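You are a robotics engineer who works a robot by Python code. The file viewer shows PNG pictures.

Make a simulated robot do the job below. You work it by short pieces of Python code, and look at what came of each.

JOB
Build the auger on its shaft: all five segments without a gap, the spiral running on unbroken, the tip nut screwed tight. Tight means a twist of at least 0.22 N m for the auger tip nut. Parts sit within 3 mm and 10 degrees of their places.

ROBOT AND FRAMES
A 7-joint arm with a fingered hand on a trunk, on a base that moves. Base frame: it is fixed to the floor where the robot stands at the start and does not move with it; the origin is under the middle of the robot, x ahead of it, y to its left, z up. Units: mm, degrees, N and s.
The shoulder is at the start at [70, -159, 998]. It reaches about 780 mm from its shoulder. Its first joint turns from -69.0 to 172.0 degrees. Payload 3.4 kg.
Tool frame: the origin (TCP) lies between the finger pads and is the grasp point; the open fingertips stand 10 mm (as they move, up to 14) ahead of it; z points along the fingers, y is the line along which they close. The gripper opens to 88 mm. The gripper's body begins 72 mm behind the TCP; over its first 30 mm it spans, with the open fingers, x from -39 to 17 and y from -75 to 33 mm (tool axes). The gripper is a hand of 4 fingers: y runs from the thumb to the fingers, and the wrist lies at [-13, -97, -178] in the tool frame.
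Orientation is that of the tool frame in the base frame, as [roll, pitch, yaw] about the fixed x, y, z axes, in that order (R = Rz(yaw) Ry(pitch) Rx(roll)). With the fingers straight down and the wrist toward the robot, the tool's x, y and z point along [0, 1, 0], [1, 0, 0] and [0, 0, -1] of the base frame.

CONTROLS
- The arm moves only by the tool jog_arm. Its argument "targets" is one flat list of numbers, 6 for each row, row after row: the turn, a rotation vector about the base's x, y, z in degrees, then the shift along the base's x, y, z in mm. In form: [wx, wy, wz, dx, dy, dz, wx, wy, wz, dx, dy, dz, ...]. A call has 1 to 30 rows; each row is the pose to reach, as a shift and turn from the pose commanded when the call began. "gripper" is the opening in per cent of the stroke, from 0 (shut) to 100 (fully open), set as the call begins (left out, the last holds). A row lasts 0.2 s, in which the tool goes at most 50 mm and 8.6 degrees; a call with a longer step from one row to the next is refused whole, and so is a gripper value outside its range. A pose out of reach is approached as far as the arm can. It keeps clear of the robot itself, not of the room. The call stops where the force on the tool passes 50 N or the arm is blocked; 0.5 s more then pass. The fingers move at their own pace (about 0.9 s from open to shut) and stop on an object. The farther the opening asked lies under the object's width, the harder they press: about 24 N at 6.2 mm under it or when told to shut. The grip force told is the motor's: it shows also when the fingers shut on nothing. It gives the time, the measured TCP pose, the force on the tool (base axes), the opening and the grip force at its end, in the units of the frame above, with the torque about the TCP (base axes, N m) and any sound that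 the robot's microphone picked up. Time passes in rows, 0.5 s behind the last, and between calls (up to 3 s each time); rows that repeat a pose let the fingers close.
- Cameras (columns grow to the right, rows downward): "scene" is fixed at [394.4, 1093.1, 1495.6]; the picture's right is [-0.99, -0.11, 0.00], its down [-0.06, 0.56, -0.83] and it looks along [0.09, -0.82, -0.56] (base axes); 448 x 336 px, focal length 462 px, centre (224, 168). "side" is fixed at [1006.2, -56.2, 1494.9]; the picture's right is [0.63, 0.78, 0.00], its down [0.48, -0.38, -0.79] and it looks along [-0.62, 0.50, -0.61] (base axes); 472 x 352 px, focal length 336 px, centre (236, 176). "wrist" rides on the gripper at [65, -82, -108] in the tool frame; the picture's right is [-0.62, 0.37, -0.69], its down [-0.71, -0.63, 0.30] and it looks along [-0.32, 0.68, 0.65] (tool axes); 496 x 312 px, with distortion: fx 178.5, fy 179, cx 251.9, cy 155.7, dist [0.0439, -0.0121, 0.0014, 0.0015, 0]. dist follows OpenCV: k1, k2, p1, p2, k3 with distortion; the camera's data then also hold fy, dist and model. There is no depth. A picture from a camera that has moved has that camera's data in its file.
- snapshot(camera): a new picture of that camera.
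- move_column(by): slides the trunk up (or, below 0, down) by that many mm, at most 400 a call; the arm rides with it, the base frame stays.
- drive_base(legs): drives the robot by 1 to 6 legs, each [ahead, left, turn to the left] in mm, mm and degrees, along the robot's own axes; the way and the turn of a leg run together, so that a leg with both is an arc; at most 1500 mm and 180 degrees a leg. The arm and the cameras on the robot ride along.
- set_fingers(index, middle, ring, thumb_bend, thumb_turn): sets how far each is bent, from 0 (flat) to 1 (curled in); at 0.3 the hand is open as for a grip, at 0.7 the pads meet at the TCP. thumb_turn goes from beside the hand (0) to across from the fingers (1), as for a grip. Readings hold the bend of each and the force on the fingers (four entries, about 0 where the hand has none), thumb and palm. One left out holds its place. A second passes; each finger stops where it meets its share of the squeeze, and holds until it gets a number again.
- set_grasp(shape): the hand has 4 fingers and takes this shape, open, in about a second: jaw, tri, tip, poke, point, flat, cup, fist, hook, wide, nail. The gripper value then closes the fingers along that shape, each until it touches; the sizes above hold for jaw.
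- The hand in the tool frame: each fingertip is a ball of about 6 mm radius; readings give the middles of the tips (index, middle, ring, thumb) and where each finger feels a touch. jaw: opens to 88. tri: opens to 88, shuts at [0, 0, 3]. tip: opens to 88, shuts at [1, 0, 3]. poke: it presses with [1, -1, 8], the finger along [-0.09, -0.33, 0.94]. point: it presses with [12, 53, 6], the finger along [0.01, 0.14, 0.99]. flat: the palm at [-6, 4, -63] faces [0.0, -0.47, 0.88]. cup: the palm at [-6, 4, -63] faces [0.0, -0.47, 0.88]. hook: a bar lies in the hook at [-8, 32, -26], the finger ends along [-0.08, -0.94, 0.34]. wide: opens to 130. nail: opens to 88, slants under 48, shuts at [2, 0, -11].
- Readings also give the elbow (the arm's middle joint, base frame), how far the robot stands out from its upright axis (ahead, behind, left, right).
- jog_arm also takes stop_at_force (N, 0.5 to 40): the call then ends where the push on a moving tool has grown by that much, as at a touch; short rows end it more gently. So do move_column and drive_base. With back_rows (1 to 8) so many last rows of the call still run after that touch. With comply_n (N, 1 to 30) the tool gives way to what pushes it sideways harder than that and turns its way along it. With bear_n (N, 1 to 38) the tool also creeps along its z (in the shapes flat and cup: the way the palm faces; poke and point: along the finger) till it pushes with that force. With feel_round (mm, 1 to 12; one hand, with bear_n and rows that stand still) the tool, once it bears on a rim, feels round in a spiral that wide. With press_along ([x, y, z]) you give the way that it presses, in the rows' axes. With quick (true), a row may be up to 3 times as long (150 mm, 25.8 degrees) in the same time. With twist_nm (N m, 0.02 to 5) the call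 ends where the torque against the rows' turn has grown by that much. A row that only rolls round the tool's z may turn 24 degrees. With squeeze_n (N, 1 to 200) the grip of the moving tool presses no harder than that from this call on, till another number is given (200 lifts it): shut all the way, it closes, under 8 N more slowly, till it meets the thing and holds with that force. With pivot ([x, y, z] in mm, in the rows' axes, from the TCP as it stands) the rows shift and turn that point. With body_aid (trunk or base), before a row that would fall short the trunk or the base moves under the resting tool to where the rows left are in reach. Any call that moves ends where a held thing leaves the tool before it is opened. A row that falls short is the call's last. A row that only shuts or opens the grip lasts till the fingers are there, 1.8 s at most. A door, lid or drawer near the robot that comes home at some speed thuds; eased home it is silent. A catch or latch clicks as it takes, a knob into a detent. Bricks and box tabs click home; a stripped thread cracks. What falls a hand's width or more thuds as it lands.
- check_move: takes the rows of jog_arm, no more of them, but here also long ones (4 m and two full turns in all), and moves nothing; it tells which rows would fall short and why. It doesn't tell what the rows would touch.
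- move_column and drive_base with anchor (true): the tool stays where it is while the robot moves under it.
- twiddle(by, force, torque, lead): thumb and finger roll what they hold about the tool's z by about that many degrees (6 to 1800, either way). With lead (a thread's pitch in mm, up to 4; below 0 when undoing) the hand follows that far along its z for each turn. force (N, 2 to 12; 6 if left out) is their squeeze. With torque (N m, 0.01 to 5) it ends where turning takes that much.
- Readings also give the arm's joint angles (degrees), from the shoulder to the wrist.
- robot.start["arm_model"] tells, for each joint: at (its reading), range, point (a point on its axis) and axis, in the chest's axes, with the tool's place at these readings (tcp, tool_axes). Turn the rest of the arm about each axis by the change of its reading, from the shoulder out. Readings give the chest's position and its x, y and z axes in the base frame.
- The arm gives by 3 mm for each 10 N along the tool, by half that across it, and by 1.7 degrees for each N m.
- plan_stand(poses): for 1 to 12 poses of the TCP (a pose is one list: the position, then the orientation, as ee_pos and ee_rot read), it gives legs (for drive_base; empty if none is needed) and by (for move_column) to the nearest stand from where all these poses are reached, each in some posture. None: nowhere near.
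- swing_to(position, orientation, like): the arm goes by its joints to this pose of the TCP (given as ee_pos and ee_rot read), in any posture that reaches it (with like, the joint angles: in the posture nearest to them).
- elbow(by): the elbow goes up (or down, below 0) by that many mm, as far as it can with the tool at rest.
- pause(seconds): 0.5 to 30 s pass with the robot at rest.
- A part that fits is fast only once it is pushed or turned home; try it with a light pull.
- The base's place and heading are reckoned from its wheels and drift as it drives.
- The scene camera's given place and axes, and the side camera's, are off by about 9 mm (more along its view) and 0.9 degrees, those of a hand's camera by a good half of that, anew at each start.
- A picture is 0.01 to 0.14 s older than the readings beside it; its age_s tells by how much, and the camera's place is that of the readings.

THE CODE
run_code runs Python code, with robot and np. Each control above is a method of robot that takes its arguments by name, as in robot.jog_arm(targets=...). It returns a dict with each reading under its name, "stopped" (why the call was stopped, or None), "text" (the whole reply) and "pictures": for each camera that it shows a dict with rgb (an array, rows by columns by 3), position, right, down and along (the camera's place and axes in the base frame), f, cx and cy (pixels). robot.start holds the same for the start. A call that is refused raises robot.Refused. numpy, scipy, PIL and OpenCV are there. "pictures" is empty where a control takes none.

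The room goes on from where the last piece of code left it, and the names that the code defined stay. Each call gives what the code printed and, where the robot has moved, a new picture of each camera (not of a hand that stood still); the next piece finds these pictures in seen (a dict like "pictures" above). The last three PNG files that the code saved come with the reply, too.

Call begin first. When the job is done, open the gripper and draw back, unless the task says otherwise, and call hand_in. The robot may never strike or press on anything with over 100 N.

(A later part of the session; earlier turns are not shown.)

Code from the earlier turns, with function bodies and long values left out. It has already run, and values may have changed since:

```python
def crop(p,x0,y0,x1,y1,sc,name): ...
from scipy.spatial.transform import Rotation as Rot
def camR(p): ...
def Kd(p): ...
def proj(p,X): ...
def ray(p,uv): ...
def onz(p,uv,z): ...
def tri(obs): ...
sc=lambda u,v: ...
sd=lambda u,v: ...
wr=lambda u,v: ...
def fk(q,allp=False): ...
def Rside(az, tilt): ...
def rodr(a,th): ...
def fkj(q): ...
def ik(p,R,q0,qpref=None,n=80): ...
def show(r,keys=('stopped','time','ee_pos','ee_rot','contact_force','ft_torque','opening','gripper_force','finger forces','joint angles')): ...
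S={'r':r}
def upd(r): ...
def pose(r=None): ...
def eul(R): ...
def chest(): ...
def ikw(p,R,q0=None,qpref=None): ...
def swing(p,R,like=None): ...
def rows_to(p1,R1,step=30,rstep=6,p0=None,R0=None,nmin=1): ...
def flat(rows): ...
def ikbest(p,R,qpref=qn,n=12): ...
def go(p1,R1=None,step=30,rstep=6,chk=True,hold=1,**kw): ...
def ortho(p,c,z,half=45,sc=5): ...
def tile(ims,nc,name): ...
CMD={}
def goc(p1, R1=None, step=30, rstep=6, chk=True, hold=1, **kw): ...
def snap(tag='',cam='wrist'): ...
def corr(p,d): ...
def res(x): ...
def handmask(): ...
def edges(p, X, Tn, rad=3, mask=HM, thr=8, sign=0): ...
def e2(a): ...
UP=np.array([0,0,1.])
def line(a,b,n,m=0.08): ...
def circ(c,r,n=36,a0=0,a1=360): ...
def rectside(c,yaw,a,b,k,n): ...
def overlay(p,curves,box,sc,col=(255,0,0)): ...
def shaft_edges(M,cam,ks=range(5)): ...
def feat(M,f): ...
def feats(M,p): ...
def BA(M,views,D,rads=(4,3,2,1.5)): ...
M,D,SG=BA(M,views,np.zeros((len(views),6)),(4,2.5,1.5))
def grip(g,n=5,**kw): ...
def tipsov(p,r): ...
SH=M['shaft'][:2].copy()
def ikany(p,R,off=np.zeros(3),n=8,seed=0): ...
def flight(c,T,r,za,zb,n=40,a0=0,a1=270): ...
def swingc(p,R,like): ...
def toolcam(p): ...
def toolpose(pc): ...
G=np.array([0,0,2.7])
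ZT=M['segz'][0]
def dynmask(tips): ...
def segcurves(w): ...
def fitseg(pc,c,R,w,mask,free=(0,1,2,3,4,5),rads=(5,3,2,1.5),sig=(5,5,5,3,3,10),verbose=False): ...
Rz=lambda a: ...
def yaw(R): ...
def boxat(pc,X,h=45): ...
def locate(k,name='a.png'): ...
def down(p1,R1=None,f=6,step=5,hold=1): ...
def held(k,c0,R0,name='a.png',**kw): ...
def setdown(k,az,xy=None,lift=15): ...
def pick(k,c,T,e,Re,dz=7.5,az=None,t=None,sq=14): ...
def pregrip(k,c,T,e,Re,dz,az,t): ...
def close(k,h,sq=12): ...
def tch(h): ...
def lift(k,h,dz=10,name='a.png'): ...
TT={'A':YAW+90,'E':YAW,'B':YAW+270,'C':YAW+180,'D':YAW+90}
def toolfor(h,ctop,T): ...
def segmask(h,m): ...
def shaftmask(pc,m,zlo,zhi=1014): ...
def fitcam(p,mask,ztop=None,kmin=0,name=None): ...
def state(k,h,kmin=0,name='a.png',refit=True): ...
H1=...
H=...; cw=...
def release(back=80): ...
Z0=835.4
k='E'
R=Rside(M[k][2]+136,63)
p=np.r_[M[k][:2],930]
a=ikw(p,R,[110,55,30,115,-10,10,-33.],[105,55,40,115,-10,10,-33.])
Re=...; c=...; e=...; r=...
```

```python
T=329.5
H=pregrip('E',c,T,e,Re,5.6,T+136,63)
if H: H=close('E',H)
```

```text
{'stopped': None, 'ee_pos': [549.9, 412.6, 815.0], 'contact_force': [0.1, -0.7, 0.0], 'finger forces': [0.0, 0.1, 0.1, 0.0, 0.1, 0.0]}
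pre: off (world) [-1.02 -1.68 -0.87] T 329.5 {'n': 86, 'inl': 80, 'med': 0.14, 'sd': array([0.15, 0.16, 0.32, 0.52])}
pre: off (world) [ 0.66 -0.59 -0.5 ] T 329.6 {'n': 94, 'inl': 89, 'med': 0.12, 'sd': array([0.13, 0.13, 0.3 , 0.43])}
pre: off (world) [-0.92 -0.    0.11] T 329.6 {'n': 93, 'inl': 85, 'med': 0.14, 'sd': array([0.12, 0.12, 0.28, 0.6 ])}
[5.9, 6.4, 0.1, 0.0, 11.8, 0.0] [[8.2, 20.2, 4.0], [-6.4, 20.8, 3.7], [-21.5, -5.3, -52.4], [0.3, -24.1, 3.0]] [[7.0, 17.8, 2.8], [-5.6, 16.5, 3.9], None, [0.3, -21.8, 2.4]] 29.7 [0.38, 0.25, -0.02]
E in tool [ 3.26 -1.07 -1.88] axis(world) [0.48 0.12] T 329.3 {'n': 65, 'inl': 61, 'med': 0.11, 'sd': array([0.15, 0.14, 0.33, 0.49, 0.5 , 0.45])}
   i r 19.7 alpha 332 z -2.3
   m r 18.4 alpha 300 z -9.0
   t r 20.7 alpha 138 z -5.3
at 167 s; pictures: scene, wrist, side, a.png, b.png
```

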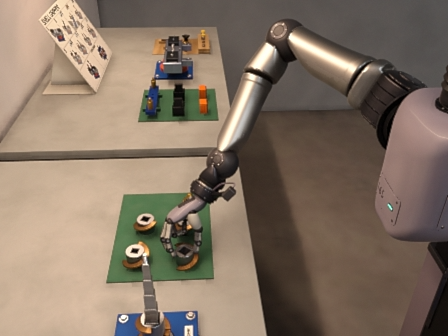

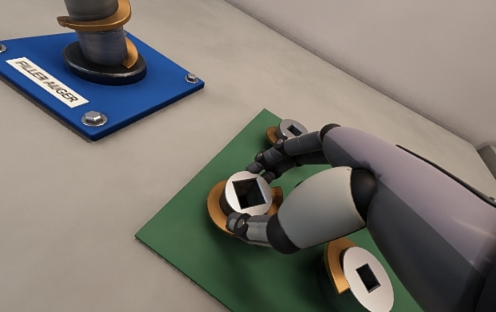

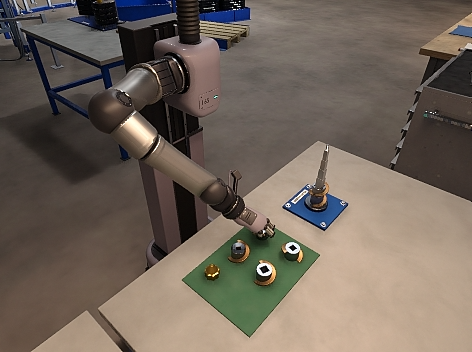

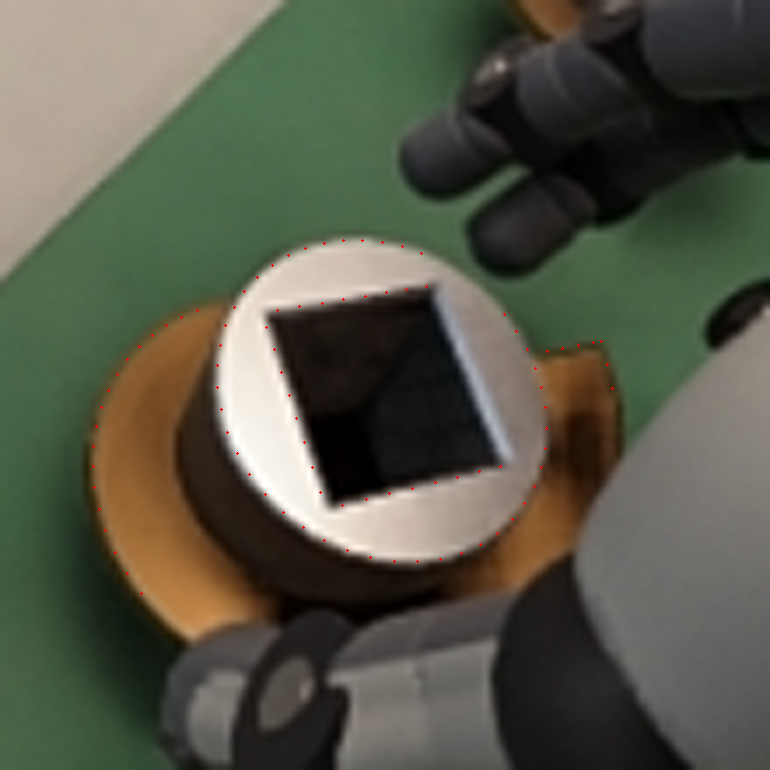

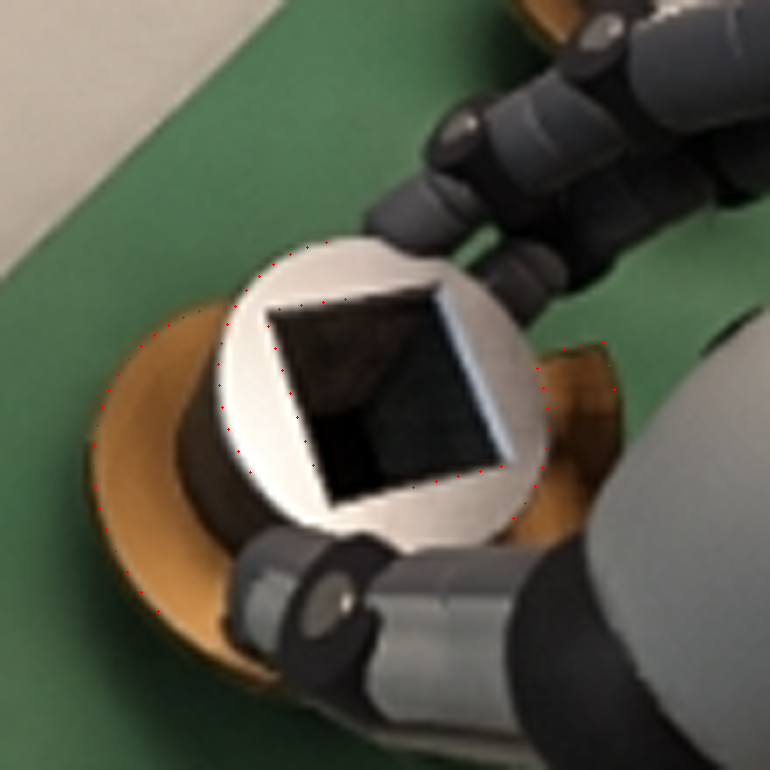

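```python
H=(H[0],CMD['R'].T@Rz(329.6))
H1=lift('E',H)
def carry(k,h,via,zend):
    p1,R1=toolfor(h,np.r_[SH,1062],TT[k]);print(p1,eul(R1))
    w=Rot.from_matrix(R1@CMD['R'].T).as_rotvec(degrees=True);p0=CMD['p']
    v0=np.r_[(p0[:2]+via[:2])/2,940]
    rows=[np.r_[0,0,0,v0-p0],np.r_[w,np.array(via)-p0],np.r_[w,p1-p0],np.r_[w,p1-UP*(1062-zend)-p0]]
    t_=robot.check_move(targets=flat(rows))['text'];print(t_)
    if 'every row' not in t_:return False
    r=goc(np.r_[p0[:2],870],step=12,hold=0)
    for pp,RR,st in((v0,None,20),(via,R1,22),(p1,R1,18)):
        if r['stopped']:return False
        r=goc(pp,RR,step=st,rstep=5,hold=3 if pp is p1 else 0)
    show(r);return not r['stopped']
if carry('E',H,[600,520,1065],899):
    H1,cw,Rw,e,Re=state('E',H,kmin=1,name='b.png')
```

```text
[-0.28, 0.06, -2.29] [5.9, 6.2, 0.0, 0.0, 11.5, 0.0] 29.9
E in tool [ 3.04 -1.14 -2.02] axis(world) [ 1.17 -1.92] T 329.2 {'n': 67, 'inl': 63, 'med': 0.13, 'sd': array([0.16, 0.17, 0.41, 0.36, 0.45, 0.45])}
   i r 18.5 alpha 334 z -2.7
   m r 19.1 alpha 301 z -9.0
   t r 19.5 alpha 136 z -5.6
[ 564.85  626.78 1058.84] [180.0, -27.0, 145.80000000000004]
every row is in reach
fingertips at the last pose, as now bent (base frame): [[569.0, 649.0, 896.0], [580.0, 642.0, 889.0], [599.0, 599.0, 935.0], [550.0, 608.0, 893.0]]
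{'stopped': None, 'time': 176.8, 'ee_pos': [565.0, 628.0, 1057.9], 'ee_rot': [-179.7, -27.2, 145.5], 'contact_force': [-1.2, -0.3, -1.6], 'ft_torque': [0.01, 0.0, 0.03], 'opening': 30.0, 'gripper_force': 12.1, 'finger forces': [5.9, 6.9, 0.0, 0.0, 12.1, 0.0], 'joint angles': [133.5, 16.3, 37.9, 86.3, 4.8, -37.7, -28.4]}
cam d [ 0.1   0.25 -0.08  0.01  0.06  0.11] 68 0.1 | seg in tool [ 2.91 -1.67 -2.5 ] dR [2.9  0.89 1.13] 56 63 0.17
  top-SH [ 0.49 -0.44] z 1061.6 bottom-SH [-0.36  0.97] lean [ 1.52 -2.53] dT 0.9 tool-cmd [ 0.33  0.37 -0.84]
at 177 s; pictures: scene, wrist, side, a.png, b.png
```

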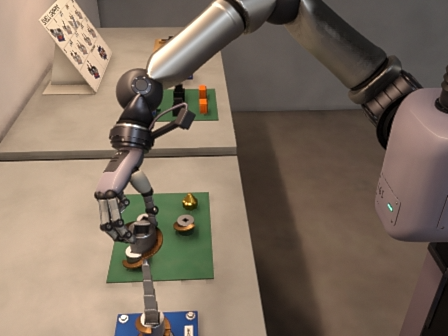

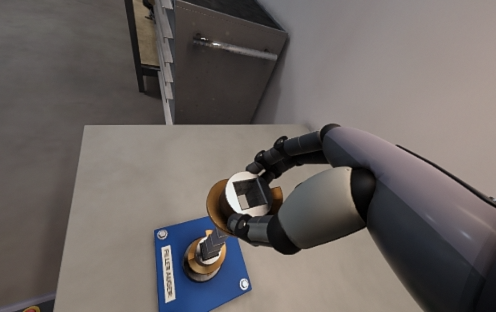

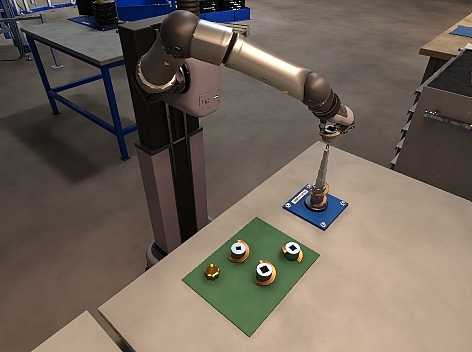

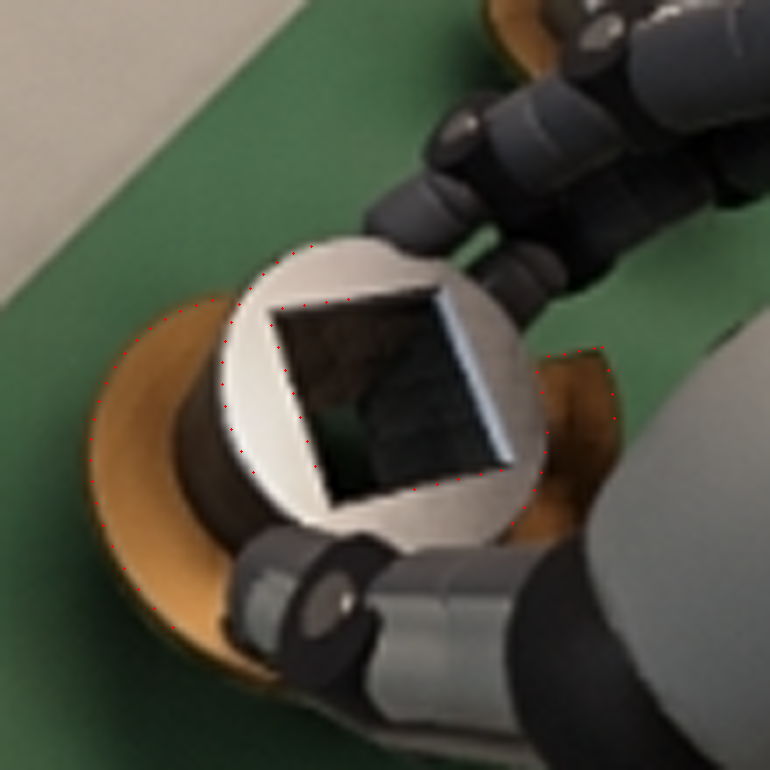

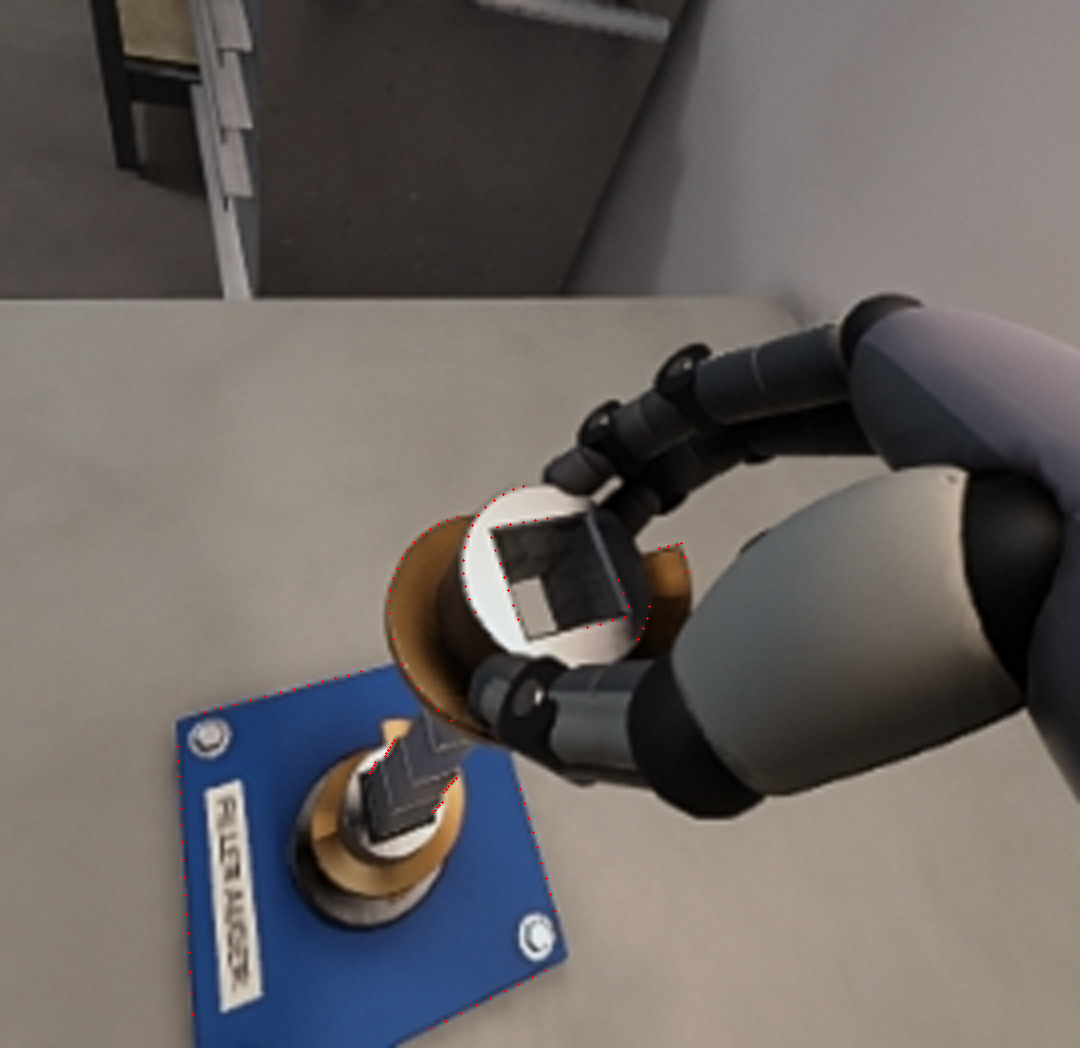

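```python
def correct(k,cw,Rw,gp=0.9,gr=0.6,dz=0):
    w=Rot.from_matrix(Rz(TT[k])@Rw.T).as_rotvec()*gr
    dR=Rot.from_rotvec(w).as_matrix()
    cb=cw-22*Rw[:,2]
    p=cb+dR@(CMD['p']-cb)-np.r_[(cb[:2]-SH)*gp,dz]
    return goc(p,dR@CMD['R'],step=3,hold=1,stop_at_force=5)
def stage(k,h,cw,Rw,ztop,kmin,name='a.png',gr=0.6,step=4,f=4):
    r=correct(k,cw,Rw,gr=gr,dz=2)
    if not r['stopped']: r=down(CMD['p']-UP*(cw[2]-2-ztop),f=f,step=step,hold=3)
    print(r['stopped'],r.get('mean force'),r['contact_force'],r['finger forces'])
    return state(k,h,kmin=kmin,name=name)
H,cw,Rw,e,Re=stage('E',H1,cw,Rw,985,1)
if not S['r']['stopped']: H,cw,Rw,e,Re=stage('E',H,cw,Rw,937,1,'b.png',gr=0.4)
```

```text
None [0.35, -0.15, -2.75] [0.2, 0.0, -2.0] [6.5, 5.2, 0.0, 0.0, 11.3, 0.1]
cam d [ 0.71  0.21 -0.11 -0.12  0.04  0.16] 49 0.09 | seg in tool [ 3.49 -1.56 -2.11] dR [-0.55  1.75 -3.17] 50 57 0.19
  top-SH [ 0.29 -1.13] z 984.9 bottom-SH [-0.83 -0.96] lean [ 2.01 -0.3 ] dT -2.8 tool-cmd [ 0.94 -0.92 -0.89]
None [0.13, -0.05, -2.17] [-0.7, 0.7, -2.4] [6.3, 5.2, 0.1, 0.1, 11.3, 0.1]
cam d [ 1.24  0.26  0.19 -0.15  0.03  0.04] 48 0.1 | seg in tool [ 3.25 -1.54 -2.28] dR [0.21 0.35 0.67] 44 50 0.17
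  top-SH [-0.09  0.38] z 936.2 bottom-SH [-1.21  0.63] lean [ 2.   -0.44] dT -1.1 tool-cmd [ 0.18 -0.22 -1.72]
at 186 s; pictures: scene, wrist, side, a.png, b.png
```

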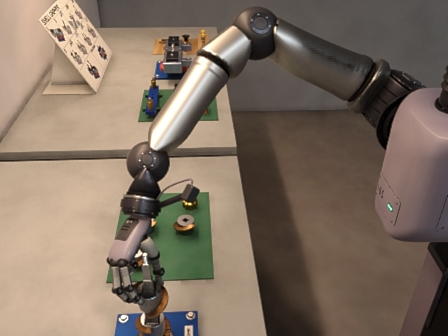

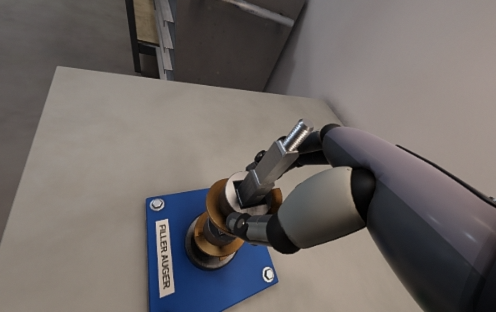

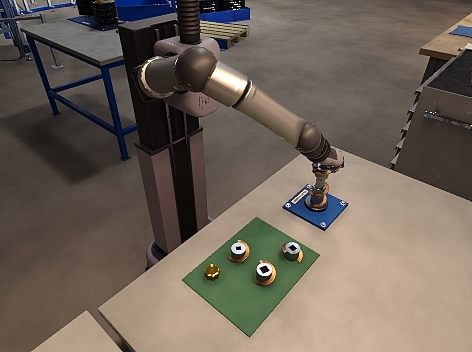

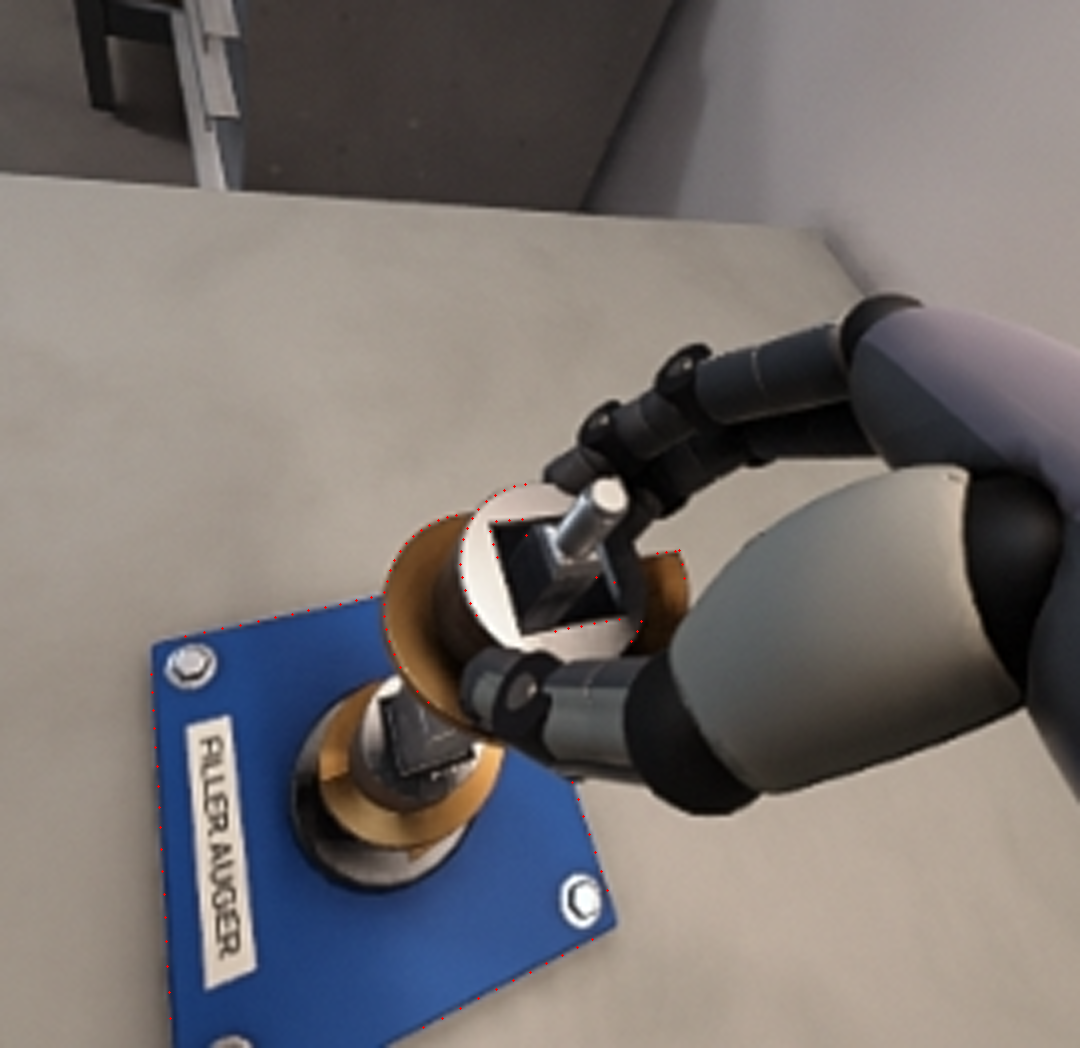

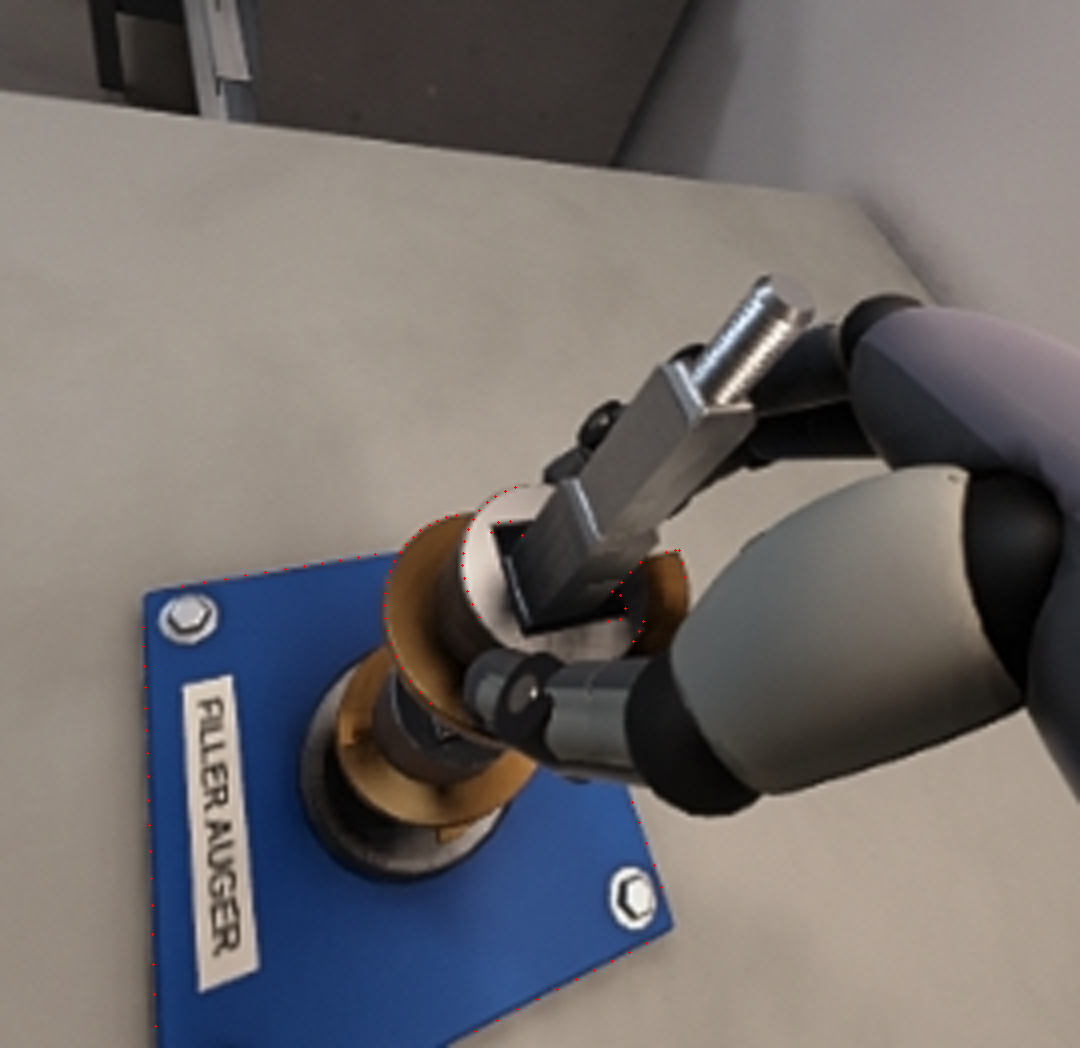

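```python
H,cw,Rw,e,Re=stage('E',H,cw,Rw,920,1,gr=0.3,step=1.5,f=5)
if not S['r']['stopped']:
    r=down(CMD['p']-UP*(cw[2]-(Z0+64)+2),f=5,step=1.5,hold=3);show(r);print(r.get('mean force'))
    H,cw,Rw,e,Re=state('E',H,kmin=1,name='b.png')
```

```text
None [0.03, 0.08, -2.28] [-0.1, -0.9, -2.5] [6.3, 5.2, 0.0, 0.0, 11.3, 0.0]
cam d [ 0.16 -0.37 -0.01 -0.01  0.15  0.02] 46 0.09 | seg in tool [ 3.29 -1.68 -2.33] dR [ 0.54 -0.16 -0.15] 41 48 0.16
  top-SH [ 0.31 -0.45] z 922.1 bottom-SH [-0.17 -0.  ] lean [ 0.86 -0.8 ] dT -0.8 tool-cmd [ 0.18 -0.5   0.34]
STOPPED stopped in row 19: the force on the tool changed by as much as was asked; the commanded pose now lies on the row's line, as far along as the tool got
{'stopped': "stopped in row 19: the force on the tool changed by as much as was asked; the commanded pose now lies on the row's line, as far along as the tool got", 'time': 193.8, 'ee_pos': [565.8, 627.0, 895.4], 'ee_rot': [-179.9, -24.0, 146.7], 'contact_force': [-1.3, -1.0, -0.6], 'ft_torque': [0.02, -0.02, 0.04], 'opening': 29.9, 'gripper_force': 11.5, 'finger forces': [5.7, 5.6, 0.1, 0.1, 12.4, 0.1], 'joint angles': [112.5, 16.1, 39.0, 85.9, 0.3, -21.7, -40.7]}
[0.28, -0.11, 4.02]
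cam d [ 1.89 -0.46  0.28 -0.02  0.09  0.01] 57 0.09 | seg in tool [ 3.8  -2.14 -2.08] dR [ 0.19 -0.77 -0.44] 39 44 0.12
  top-SH [ 0.05 -0.73] z 900.0 bottom-SH [-0.01 -0.13] lean [ 0.11 -1.08] dT -1.0 tool-cmd [ 0.17 -0.34  1.14]
at 194 s; pictures: scene, wrist, side, a.png, b.png
```

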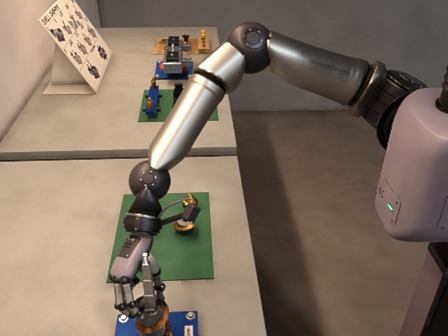

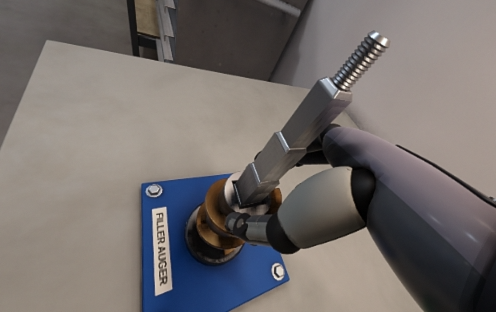

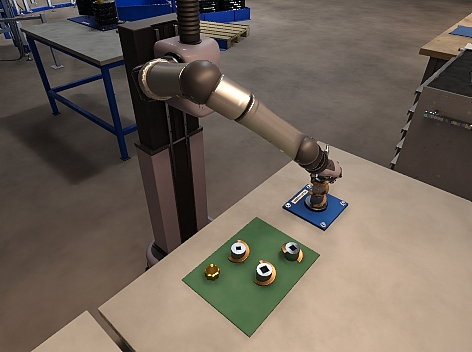

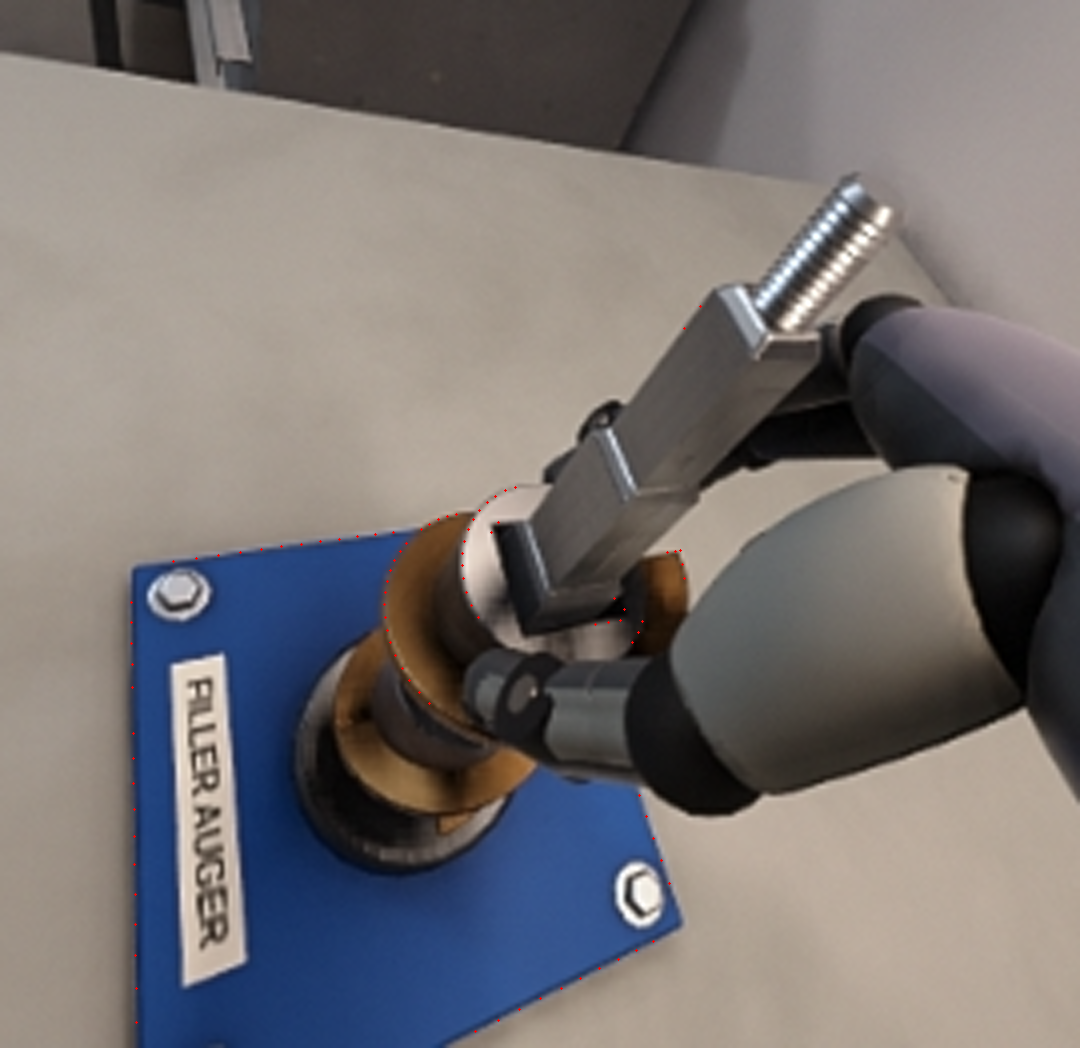

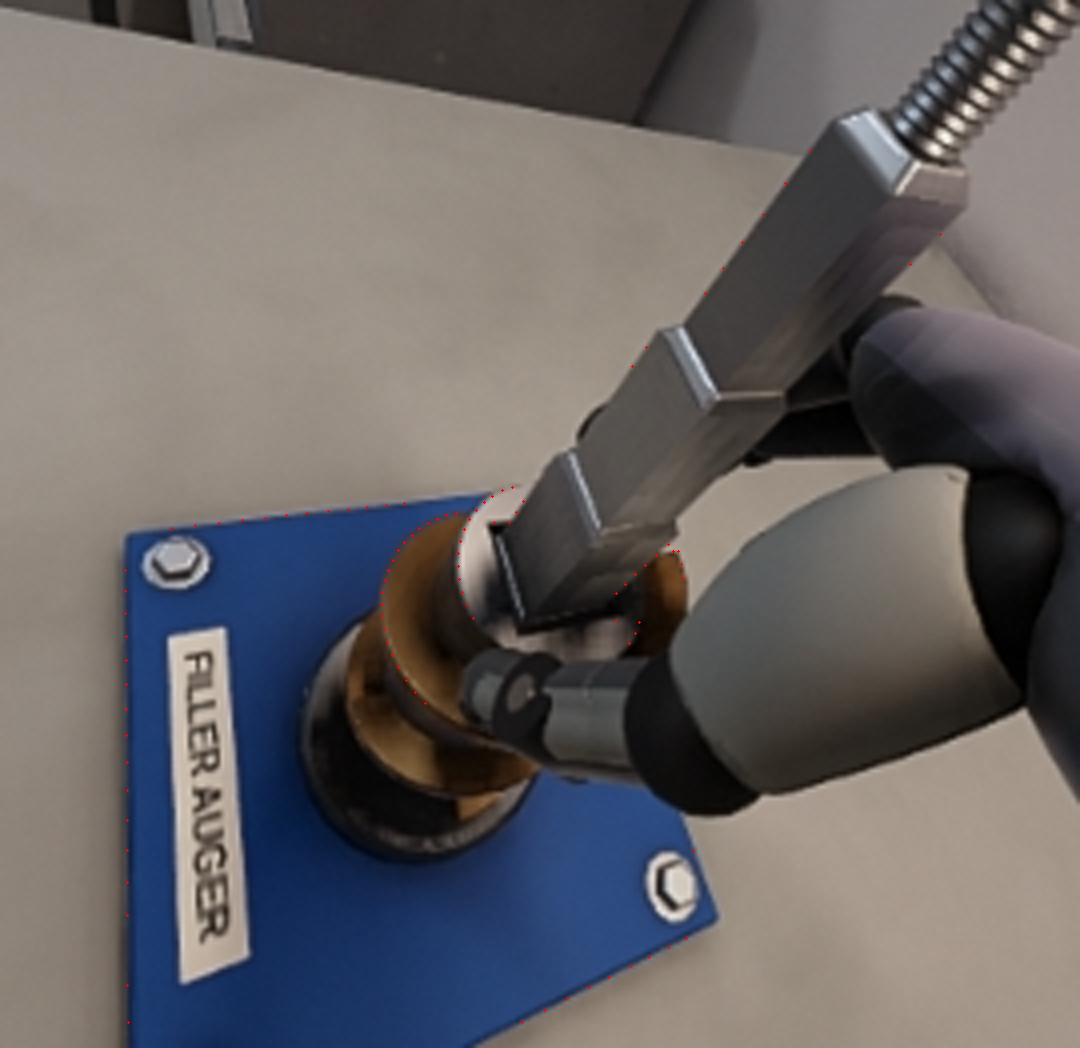

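```python
release()
p=snap('after');crop(p,60,60,330,312,4,'a.png')
p=snap('after','scene');crop(p,110,240,200,336,9,'b.png')
```

```text
64.3 [0.0, 0.1, 0.0, 0.0, 0.1, 0.0] [-0.7, 1.1, 0.5]
{'stopped': None, 'time': 201.1, 'ee_pos': [638.3, 578.5, 928.6], 'ee_rot': [-179.9, -24.1, 146.6], 'contact_force': [0.6, 0.1, 0.4], 'ft_torque': [0.01, -0.01, 0.02], 'opening': 64.3, 'gripper_force': 0.0, 'finger forces': [0.1, 0.0, 0.1, 0.0, 0.1, 0.0], 'joint angles': [110.4, 18.4, 39.0, 68.1, -0.3, -39.4, -43.3]}
at 201 s; pictures: scene, wrist, side, a.png, b.png
```

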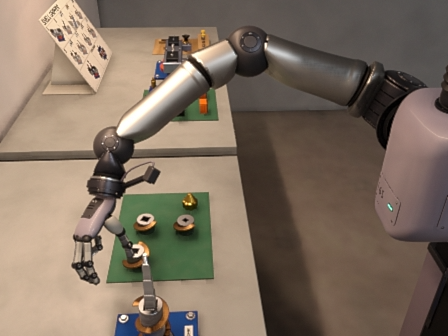

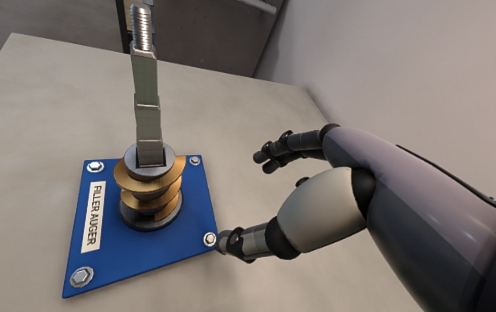

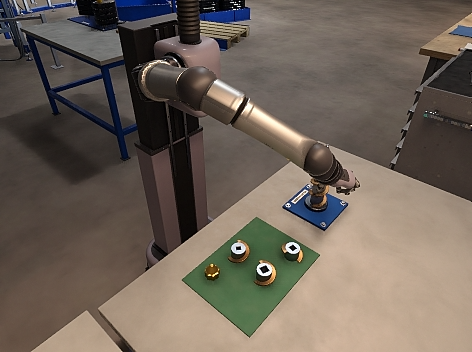

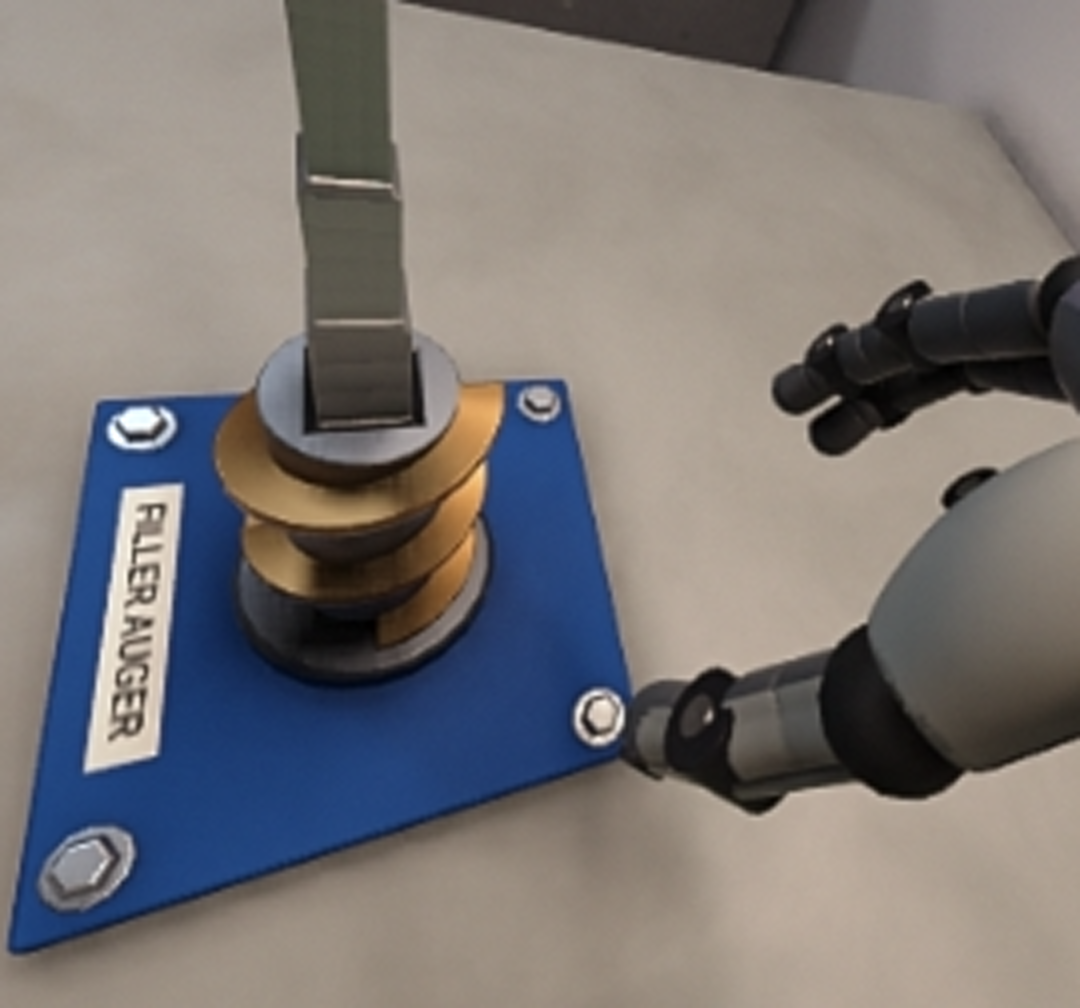

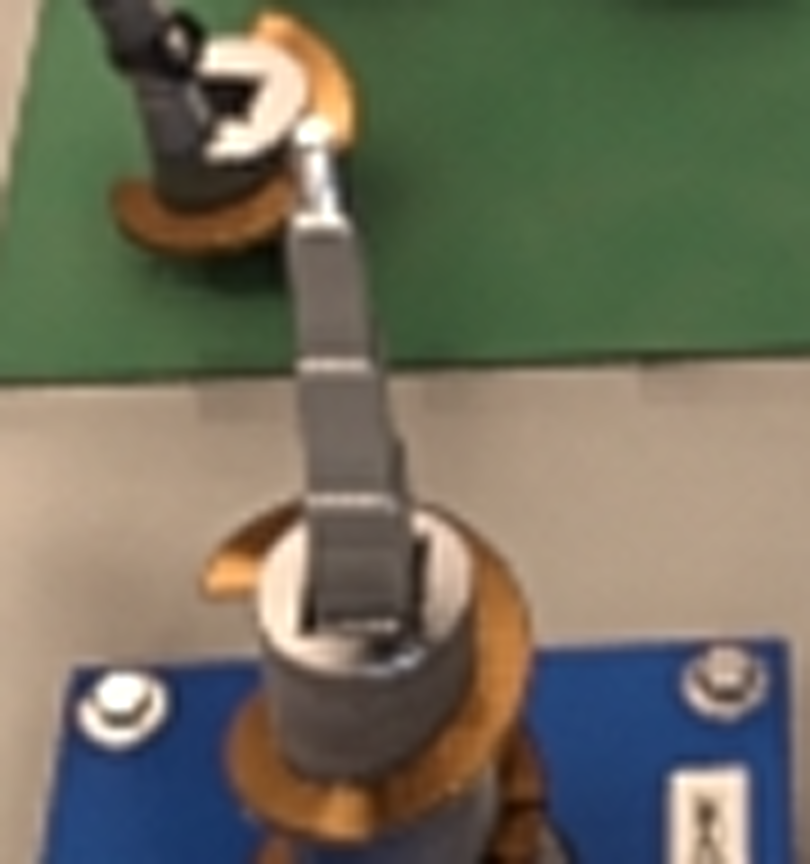

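```python
goc([670,480,930],Rside(125,75),step=20);r=grip(66,n=2)
k='B';R=Rside(M[k][2]-68,90)
r=goc(np.r_[M[k][:2],900],R,step=20,rstep=5);show(r)
r=goc(np.r_[M[k][:2],ZT+25]-R@G,R,hold=2);show(r)
c,T,e,Re=locate(k,'b.png')
for azz in (180,200):
    print(robot.check_move(targets=flat(rows_to([570,410,830],Rside(azz,90),30,6,CMD['p'],CMD['R'])))['text'])
```

```text
{'stopped': None, 'time': 206.1, 'ee_pos': [654.3, 319.6, 902.7], 'ee_rot': [179.8, 0.0, 99.3], 'contact_force': [-1.1, -0.6, 0.7], 'ft_torque': [-0.01, -0.01, 0.0], 'opening': 58.3, 'gripper_force': 0.1, 'finger forces': [0.0, 0.0, 0.0, 0.0, 0.0, 0.1], 'joint angles': [136.8, 20.5, -3.2, 103.4, 1.9, 4.5, -22.7]}
{'stopped': None, 'time': 207.1, 'ee_pos': [657.8, 321.3, 846.4], 'ee_rot': [179.9, 0.0, 99.3], 'contact_force': [1.0, 1.0, 0.1], 'ft_torque': [-0.02, 0.0, 0.0], 'opening': 58.3, 'gripper_force': 0.2, 'finger forces': [0.0, 0.0, 0.1, 0.0, 0.1, 0.0], 'joint angles': [126.4, 22.8, 0.3, 99.1, 0.3, 9.9, -23.2]}
B world [656.23 322.12 818.09] T 166.5 {'n': 103, 'inl': 89, 'med': 0.17, 'sd': array([0.24, 0.1 , 0.34, 0.35])} tool [657.39 322.57 846.74] cmd [656.79 320.56 844.42]
every row is in reach
fingertips at the last pose, as now bent (base frame): [[563.0, 446.0, 827.0], [577.0, 446.0, 826.0], [591.0, 405.0, 877.0], [570.0, 375.0, 827.0]]
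every row is in reach
fingertips at the last pose, as now bent (base frame): [[551.0, 441.0, 827.0], [565.0, 446.0, 826.0], [592.0, 412.0, 877.0], [582.0, 377.0, 827.0]]
at 207 s; pictures: scene, wrist, side, b.png
```

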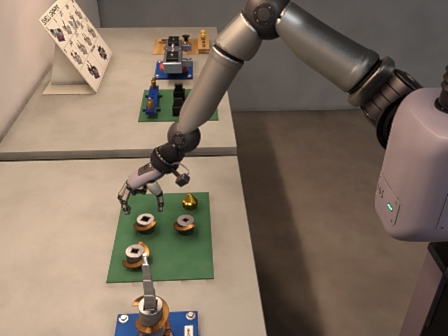

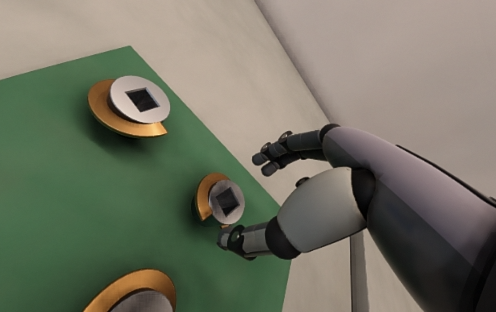

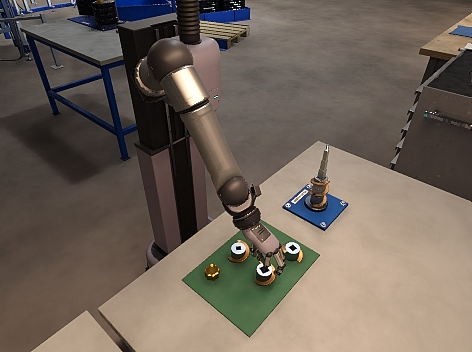

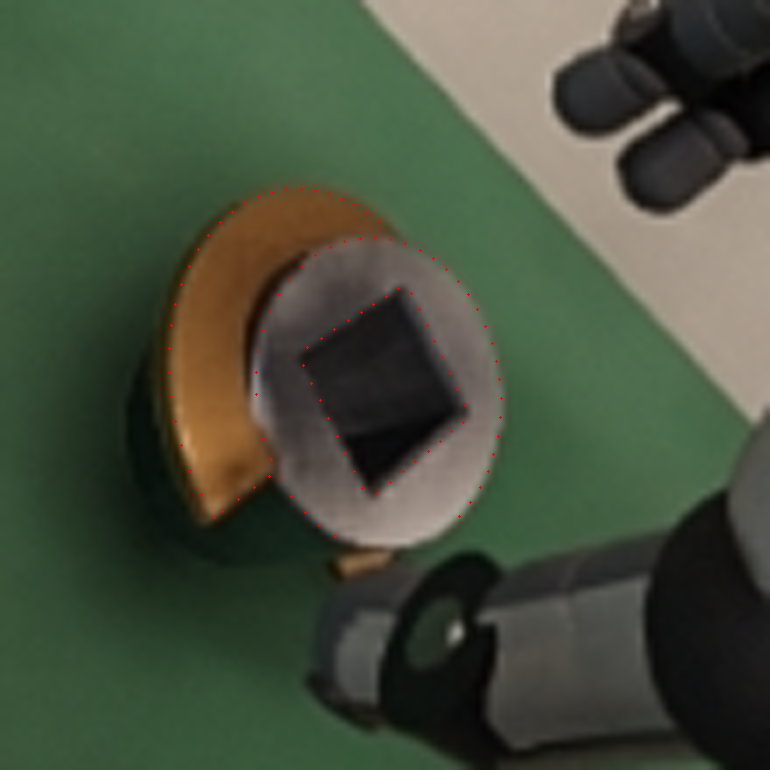

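```python
T=167.3
H=pregrip('B',c,T,e,Re,5.5,T-67,90)
if H: H=close('B',H)
```

```text
{'stopped': None, 'ee_pos': [654.1, 320.9, 813.7], 'contact_force': [-0.6, -1.1, -0.4], 'finger forces': [0.0, 0.1, 0.0, 0.1, 0.1, 0.0]}
pre: off (world) [1.31 0.94 0.72] T 166.9 {'n': 86, 'inl': 69, 'med': 0.18, 'sd': array([0.28, 0.12, 0.33, 0.29])}
pre: off (world) [0.04 0.21 1.03] T 166.6 {'n': 87, 'inl': 68, 'med': 0.23, 'sd': array([0.33, 0.16, 0.4 , 0.38])}
pre: off (world) [ 0.54 -0.04 -0.22] T 166.7 {'n': 85, 'inl': 69, 'med': 0.21, 'sd': array([0.3 , 0.14, 0.37, 0.29])}
[4.6, 5.1, 0.1, 0.0, 8.2, 0.0] [[7.6, 20.9, 3.0], [-7.7, 21.2, 3.5], [-20.6, -4.4, -54.9], [0.3, -24.3, 1.5]] [[5.8, 16.8, 2.3], [-6.3, 17.6, 3.3], None, [-1.0, -20.0, 1.7]] 31.6 [0.79, 0.24, -0.01]
B in tool [-1.1  -0.84 -2.39] axis(world) [-0.76 -0.67] T 167.2 {'n': 53, 'inl': 42, 'med': 0.08, 'sd': array([0.42, 0.11, 0.43, 0.4 , 0.5 , 0.85])}
   i r 18.9 alpha 134 z -5.0
   m r 19.1 alpha 97 z -5.9
   t r 19.2 alpha 293 z -3.8
at 213 s; pictures: scene, wrist, side, a.png, b.png
```

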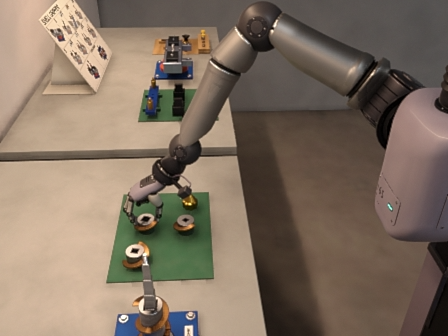

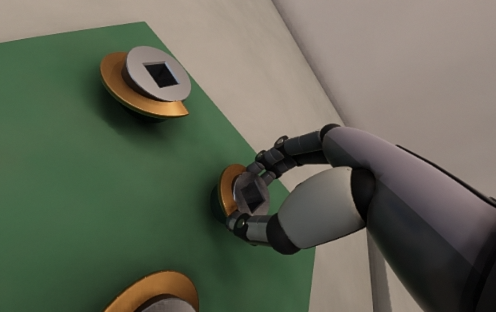

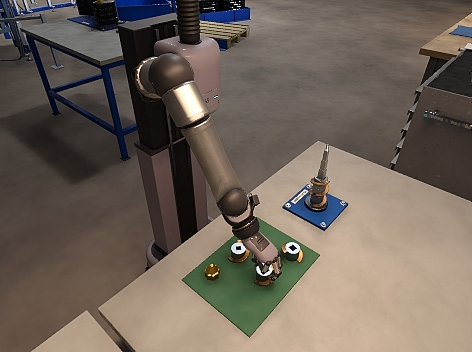

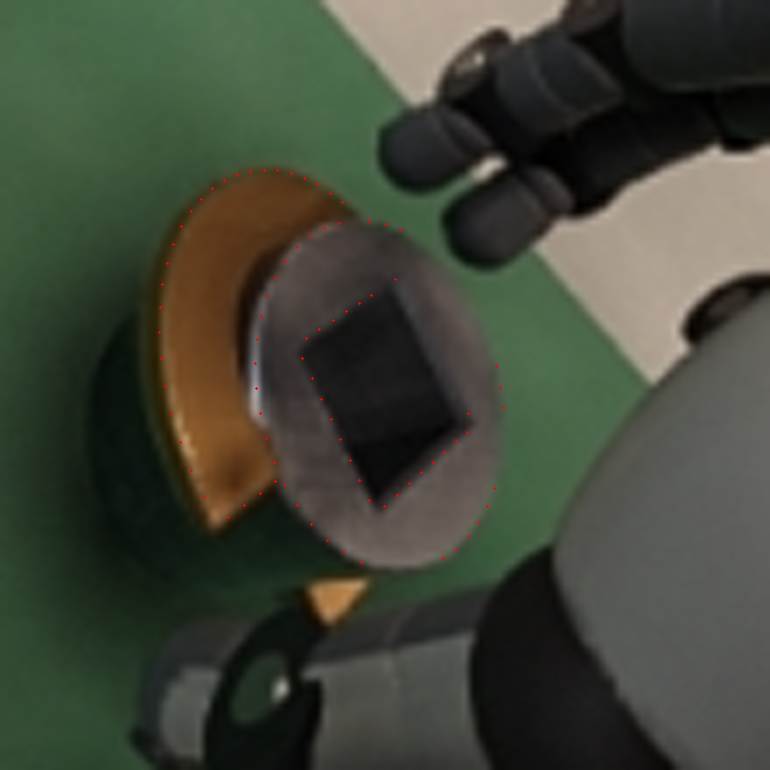

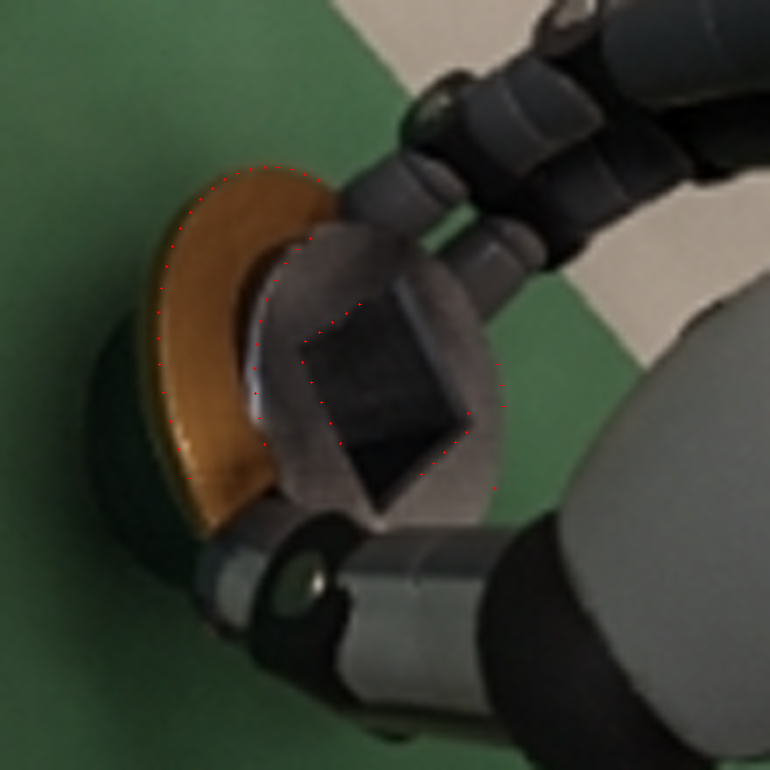

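```python
z_pick=CMD['p'][2]
H1=lift('B',H)
if min(S['r']['finger forces'][:2])>3:
    r=goc(CMD['p']+UP*38,step=10,hold=0)
    r=goc([560,405,z_pick+48],Rside(195,90),step=15,rstep=5,hold=1);show(r)
    r=goc(np.r_[CMD['p'][:2],z_pick+5],step=8,hold=3);print(r.get('mean force'))
    r=down(CMD['p']-UP*9,f=3,step=0.8,hold=2);show(r);print(r.get('mean force'))
```

```text
[-0.07, 0.0, -2.26] [5.4, 5.9, 0.0, 0.0, 11.1, 0.1] 30.6
B in tool [-1.06 -1.45 -2.42] axis(world) [ 0.36 -1.8 ] T 168.7 {'n': 53, 'inl': 40, 'med': 0.09, 'sd': array([0.41, 0.13, 0.42, 0.4 , 0.47, 0.99])}
   i r 20.2 alpha 131 z -6.0
   m r 19.8 alpha 93 z -6.3
   t r 18.7 alpha 290 z -4.3
{'stopped': None, 'time': 220.3, 'ee_pos': [559.7, 403.7, 864.0], 'ee_rot': [179.6, -0.3, -165.3], 'contact_force': [-0.5, -0.6, -3.2], 'ft_torque': [0.0, 0.01, 0.02], 'opening': 30.6, 'gripper_force': 12.4, 'finger forces': [5.5, 5.8, 0.1, 0.0, 10.8, 0.1], 'joint angles': [110.7, 48.6, 41.5, 91.2, -29.3, -49.2, -91.0]}
[0.16, -0.17, -2.71]
STOPPED stopped in row 11: the force on the tool changed by as much as was asked; the commanded pose now lies on the row's line, as far along as the tool got
{'stopped': "stopped in row 11: the force on the tool changed by as much as was asked; the commanded pose now lies on the row's line, as far along as the tool got", 'time': 224.8, 'ee_pos': [559.0, 406.0, 815.7], 'ee_rot': [179.6, -0.3, -165.3], 'contact_force': [-0.2, -0.8, -2.2], 'ft_torque': [0.0, 0.02, -0.02], 'opening': 30.6, 'gripper_force': 12.0, 'finger forces': [5.5, 6.7, 0.1, 0.0, 11.9, 0.0], 'joint angles': [102.5, 46.4, 42.7, 86.9, -27.8, -45.8, -95.9]}
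None
at 225 s; pictures: scene, wrist, side, a.png
```

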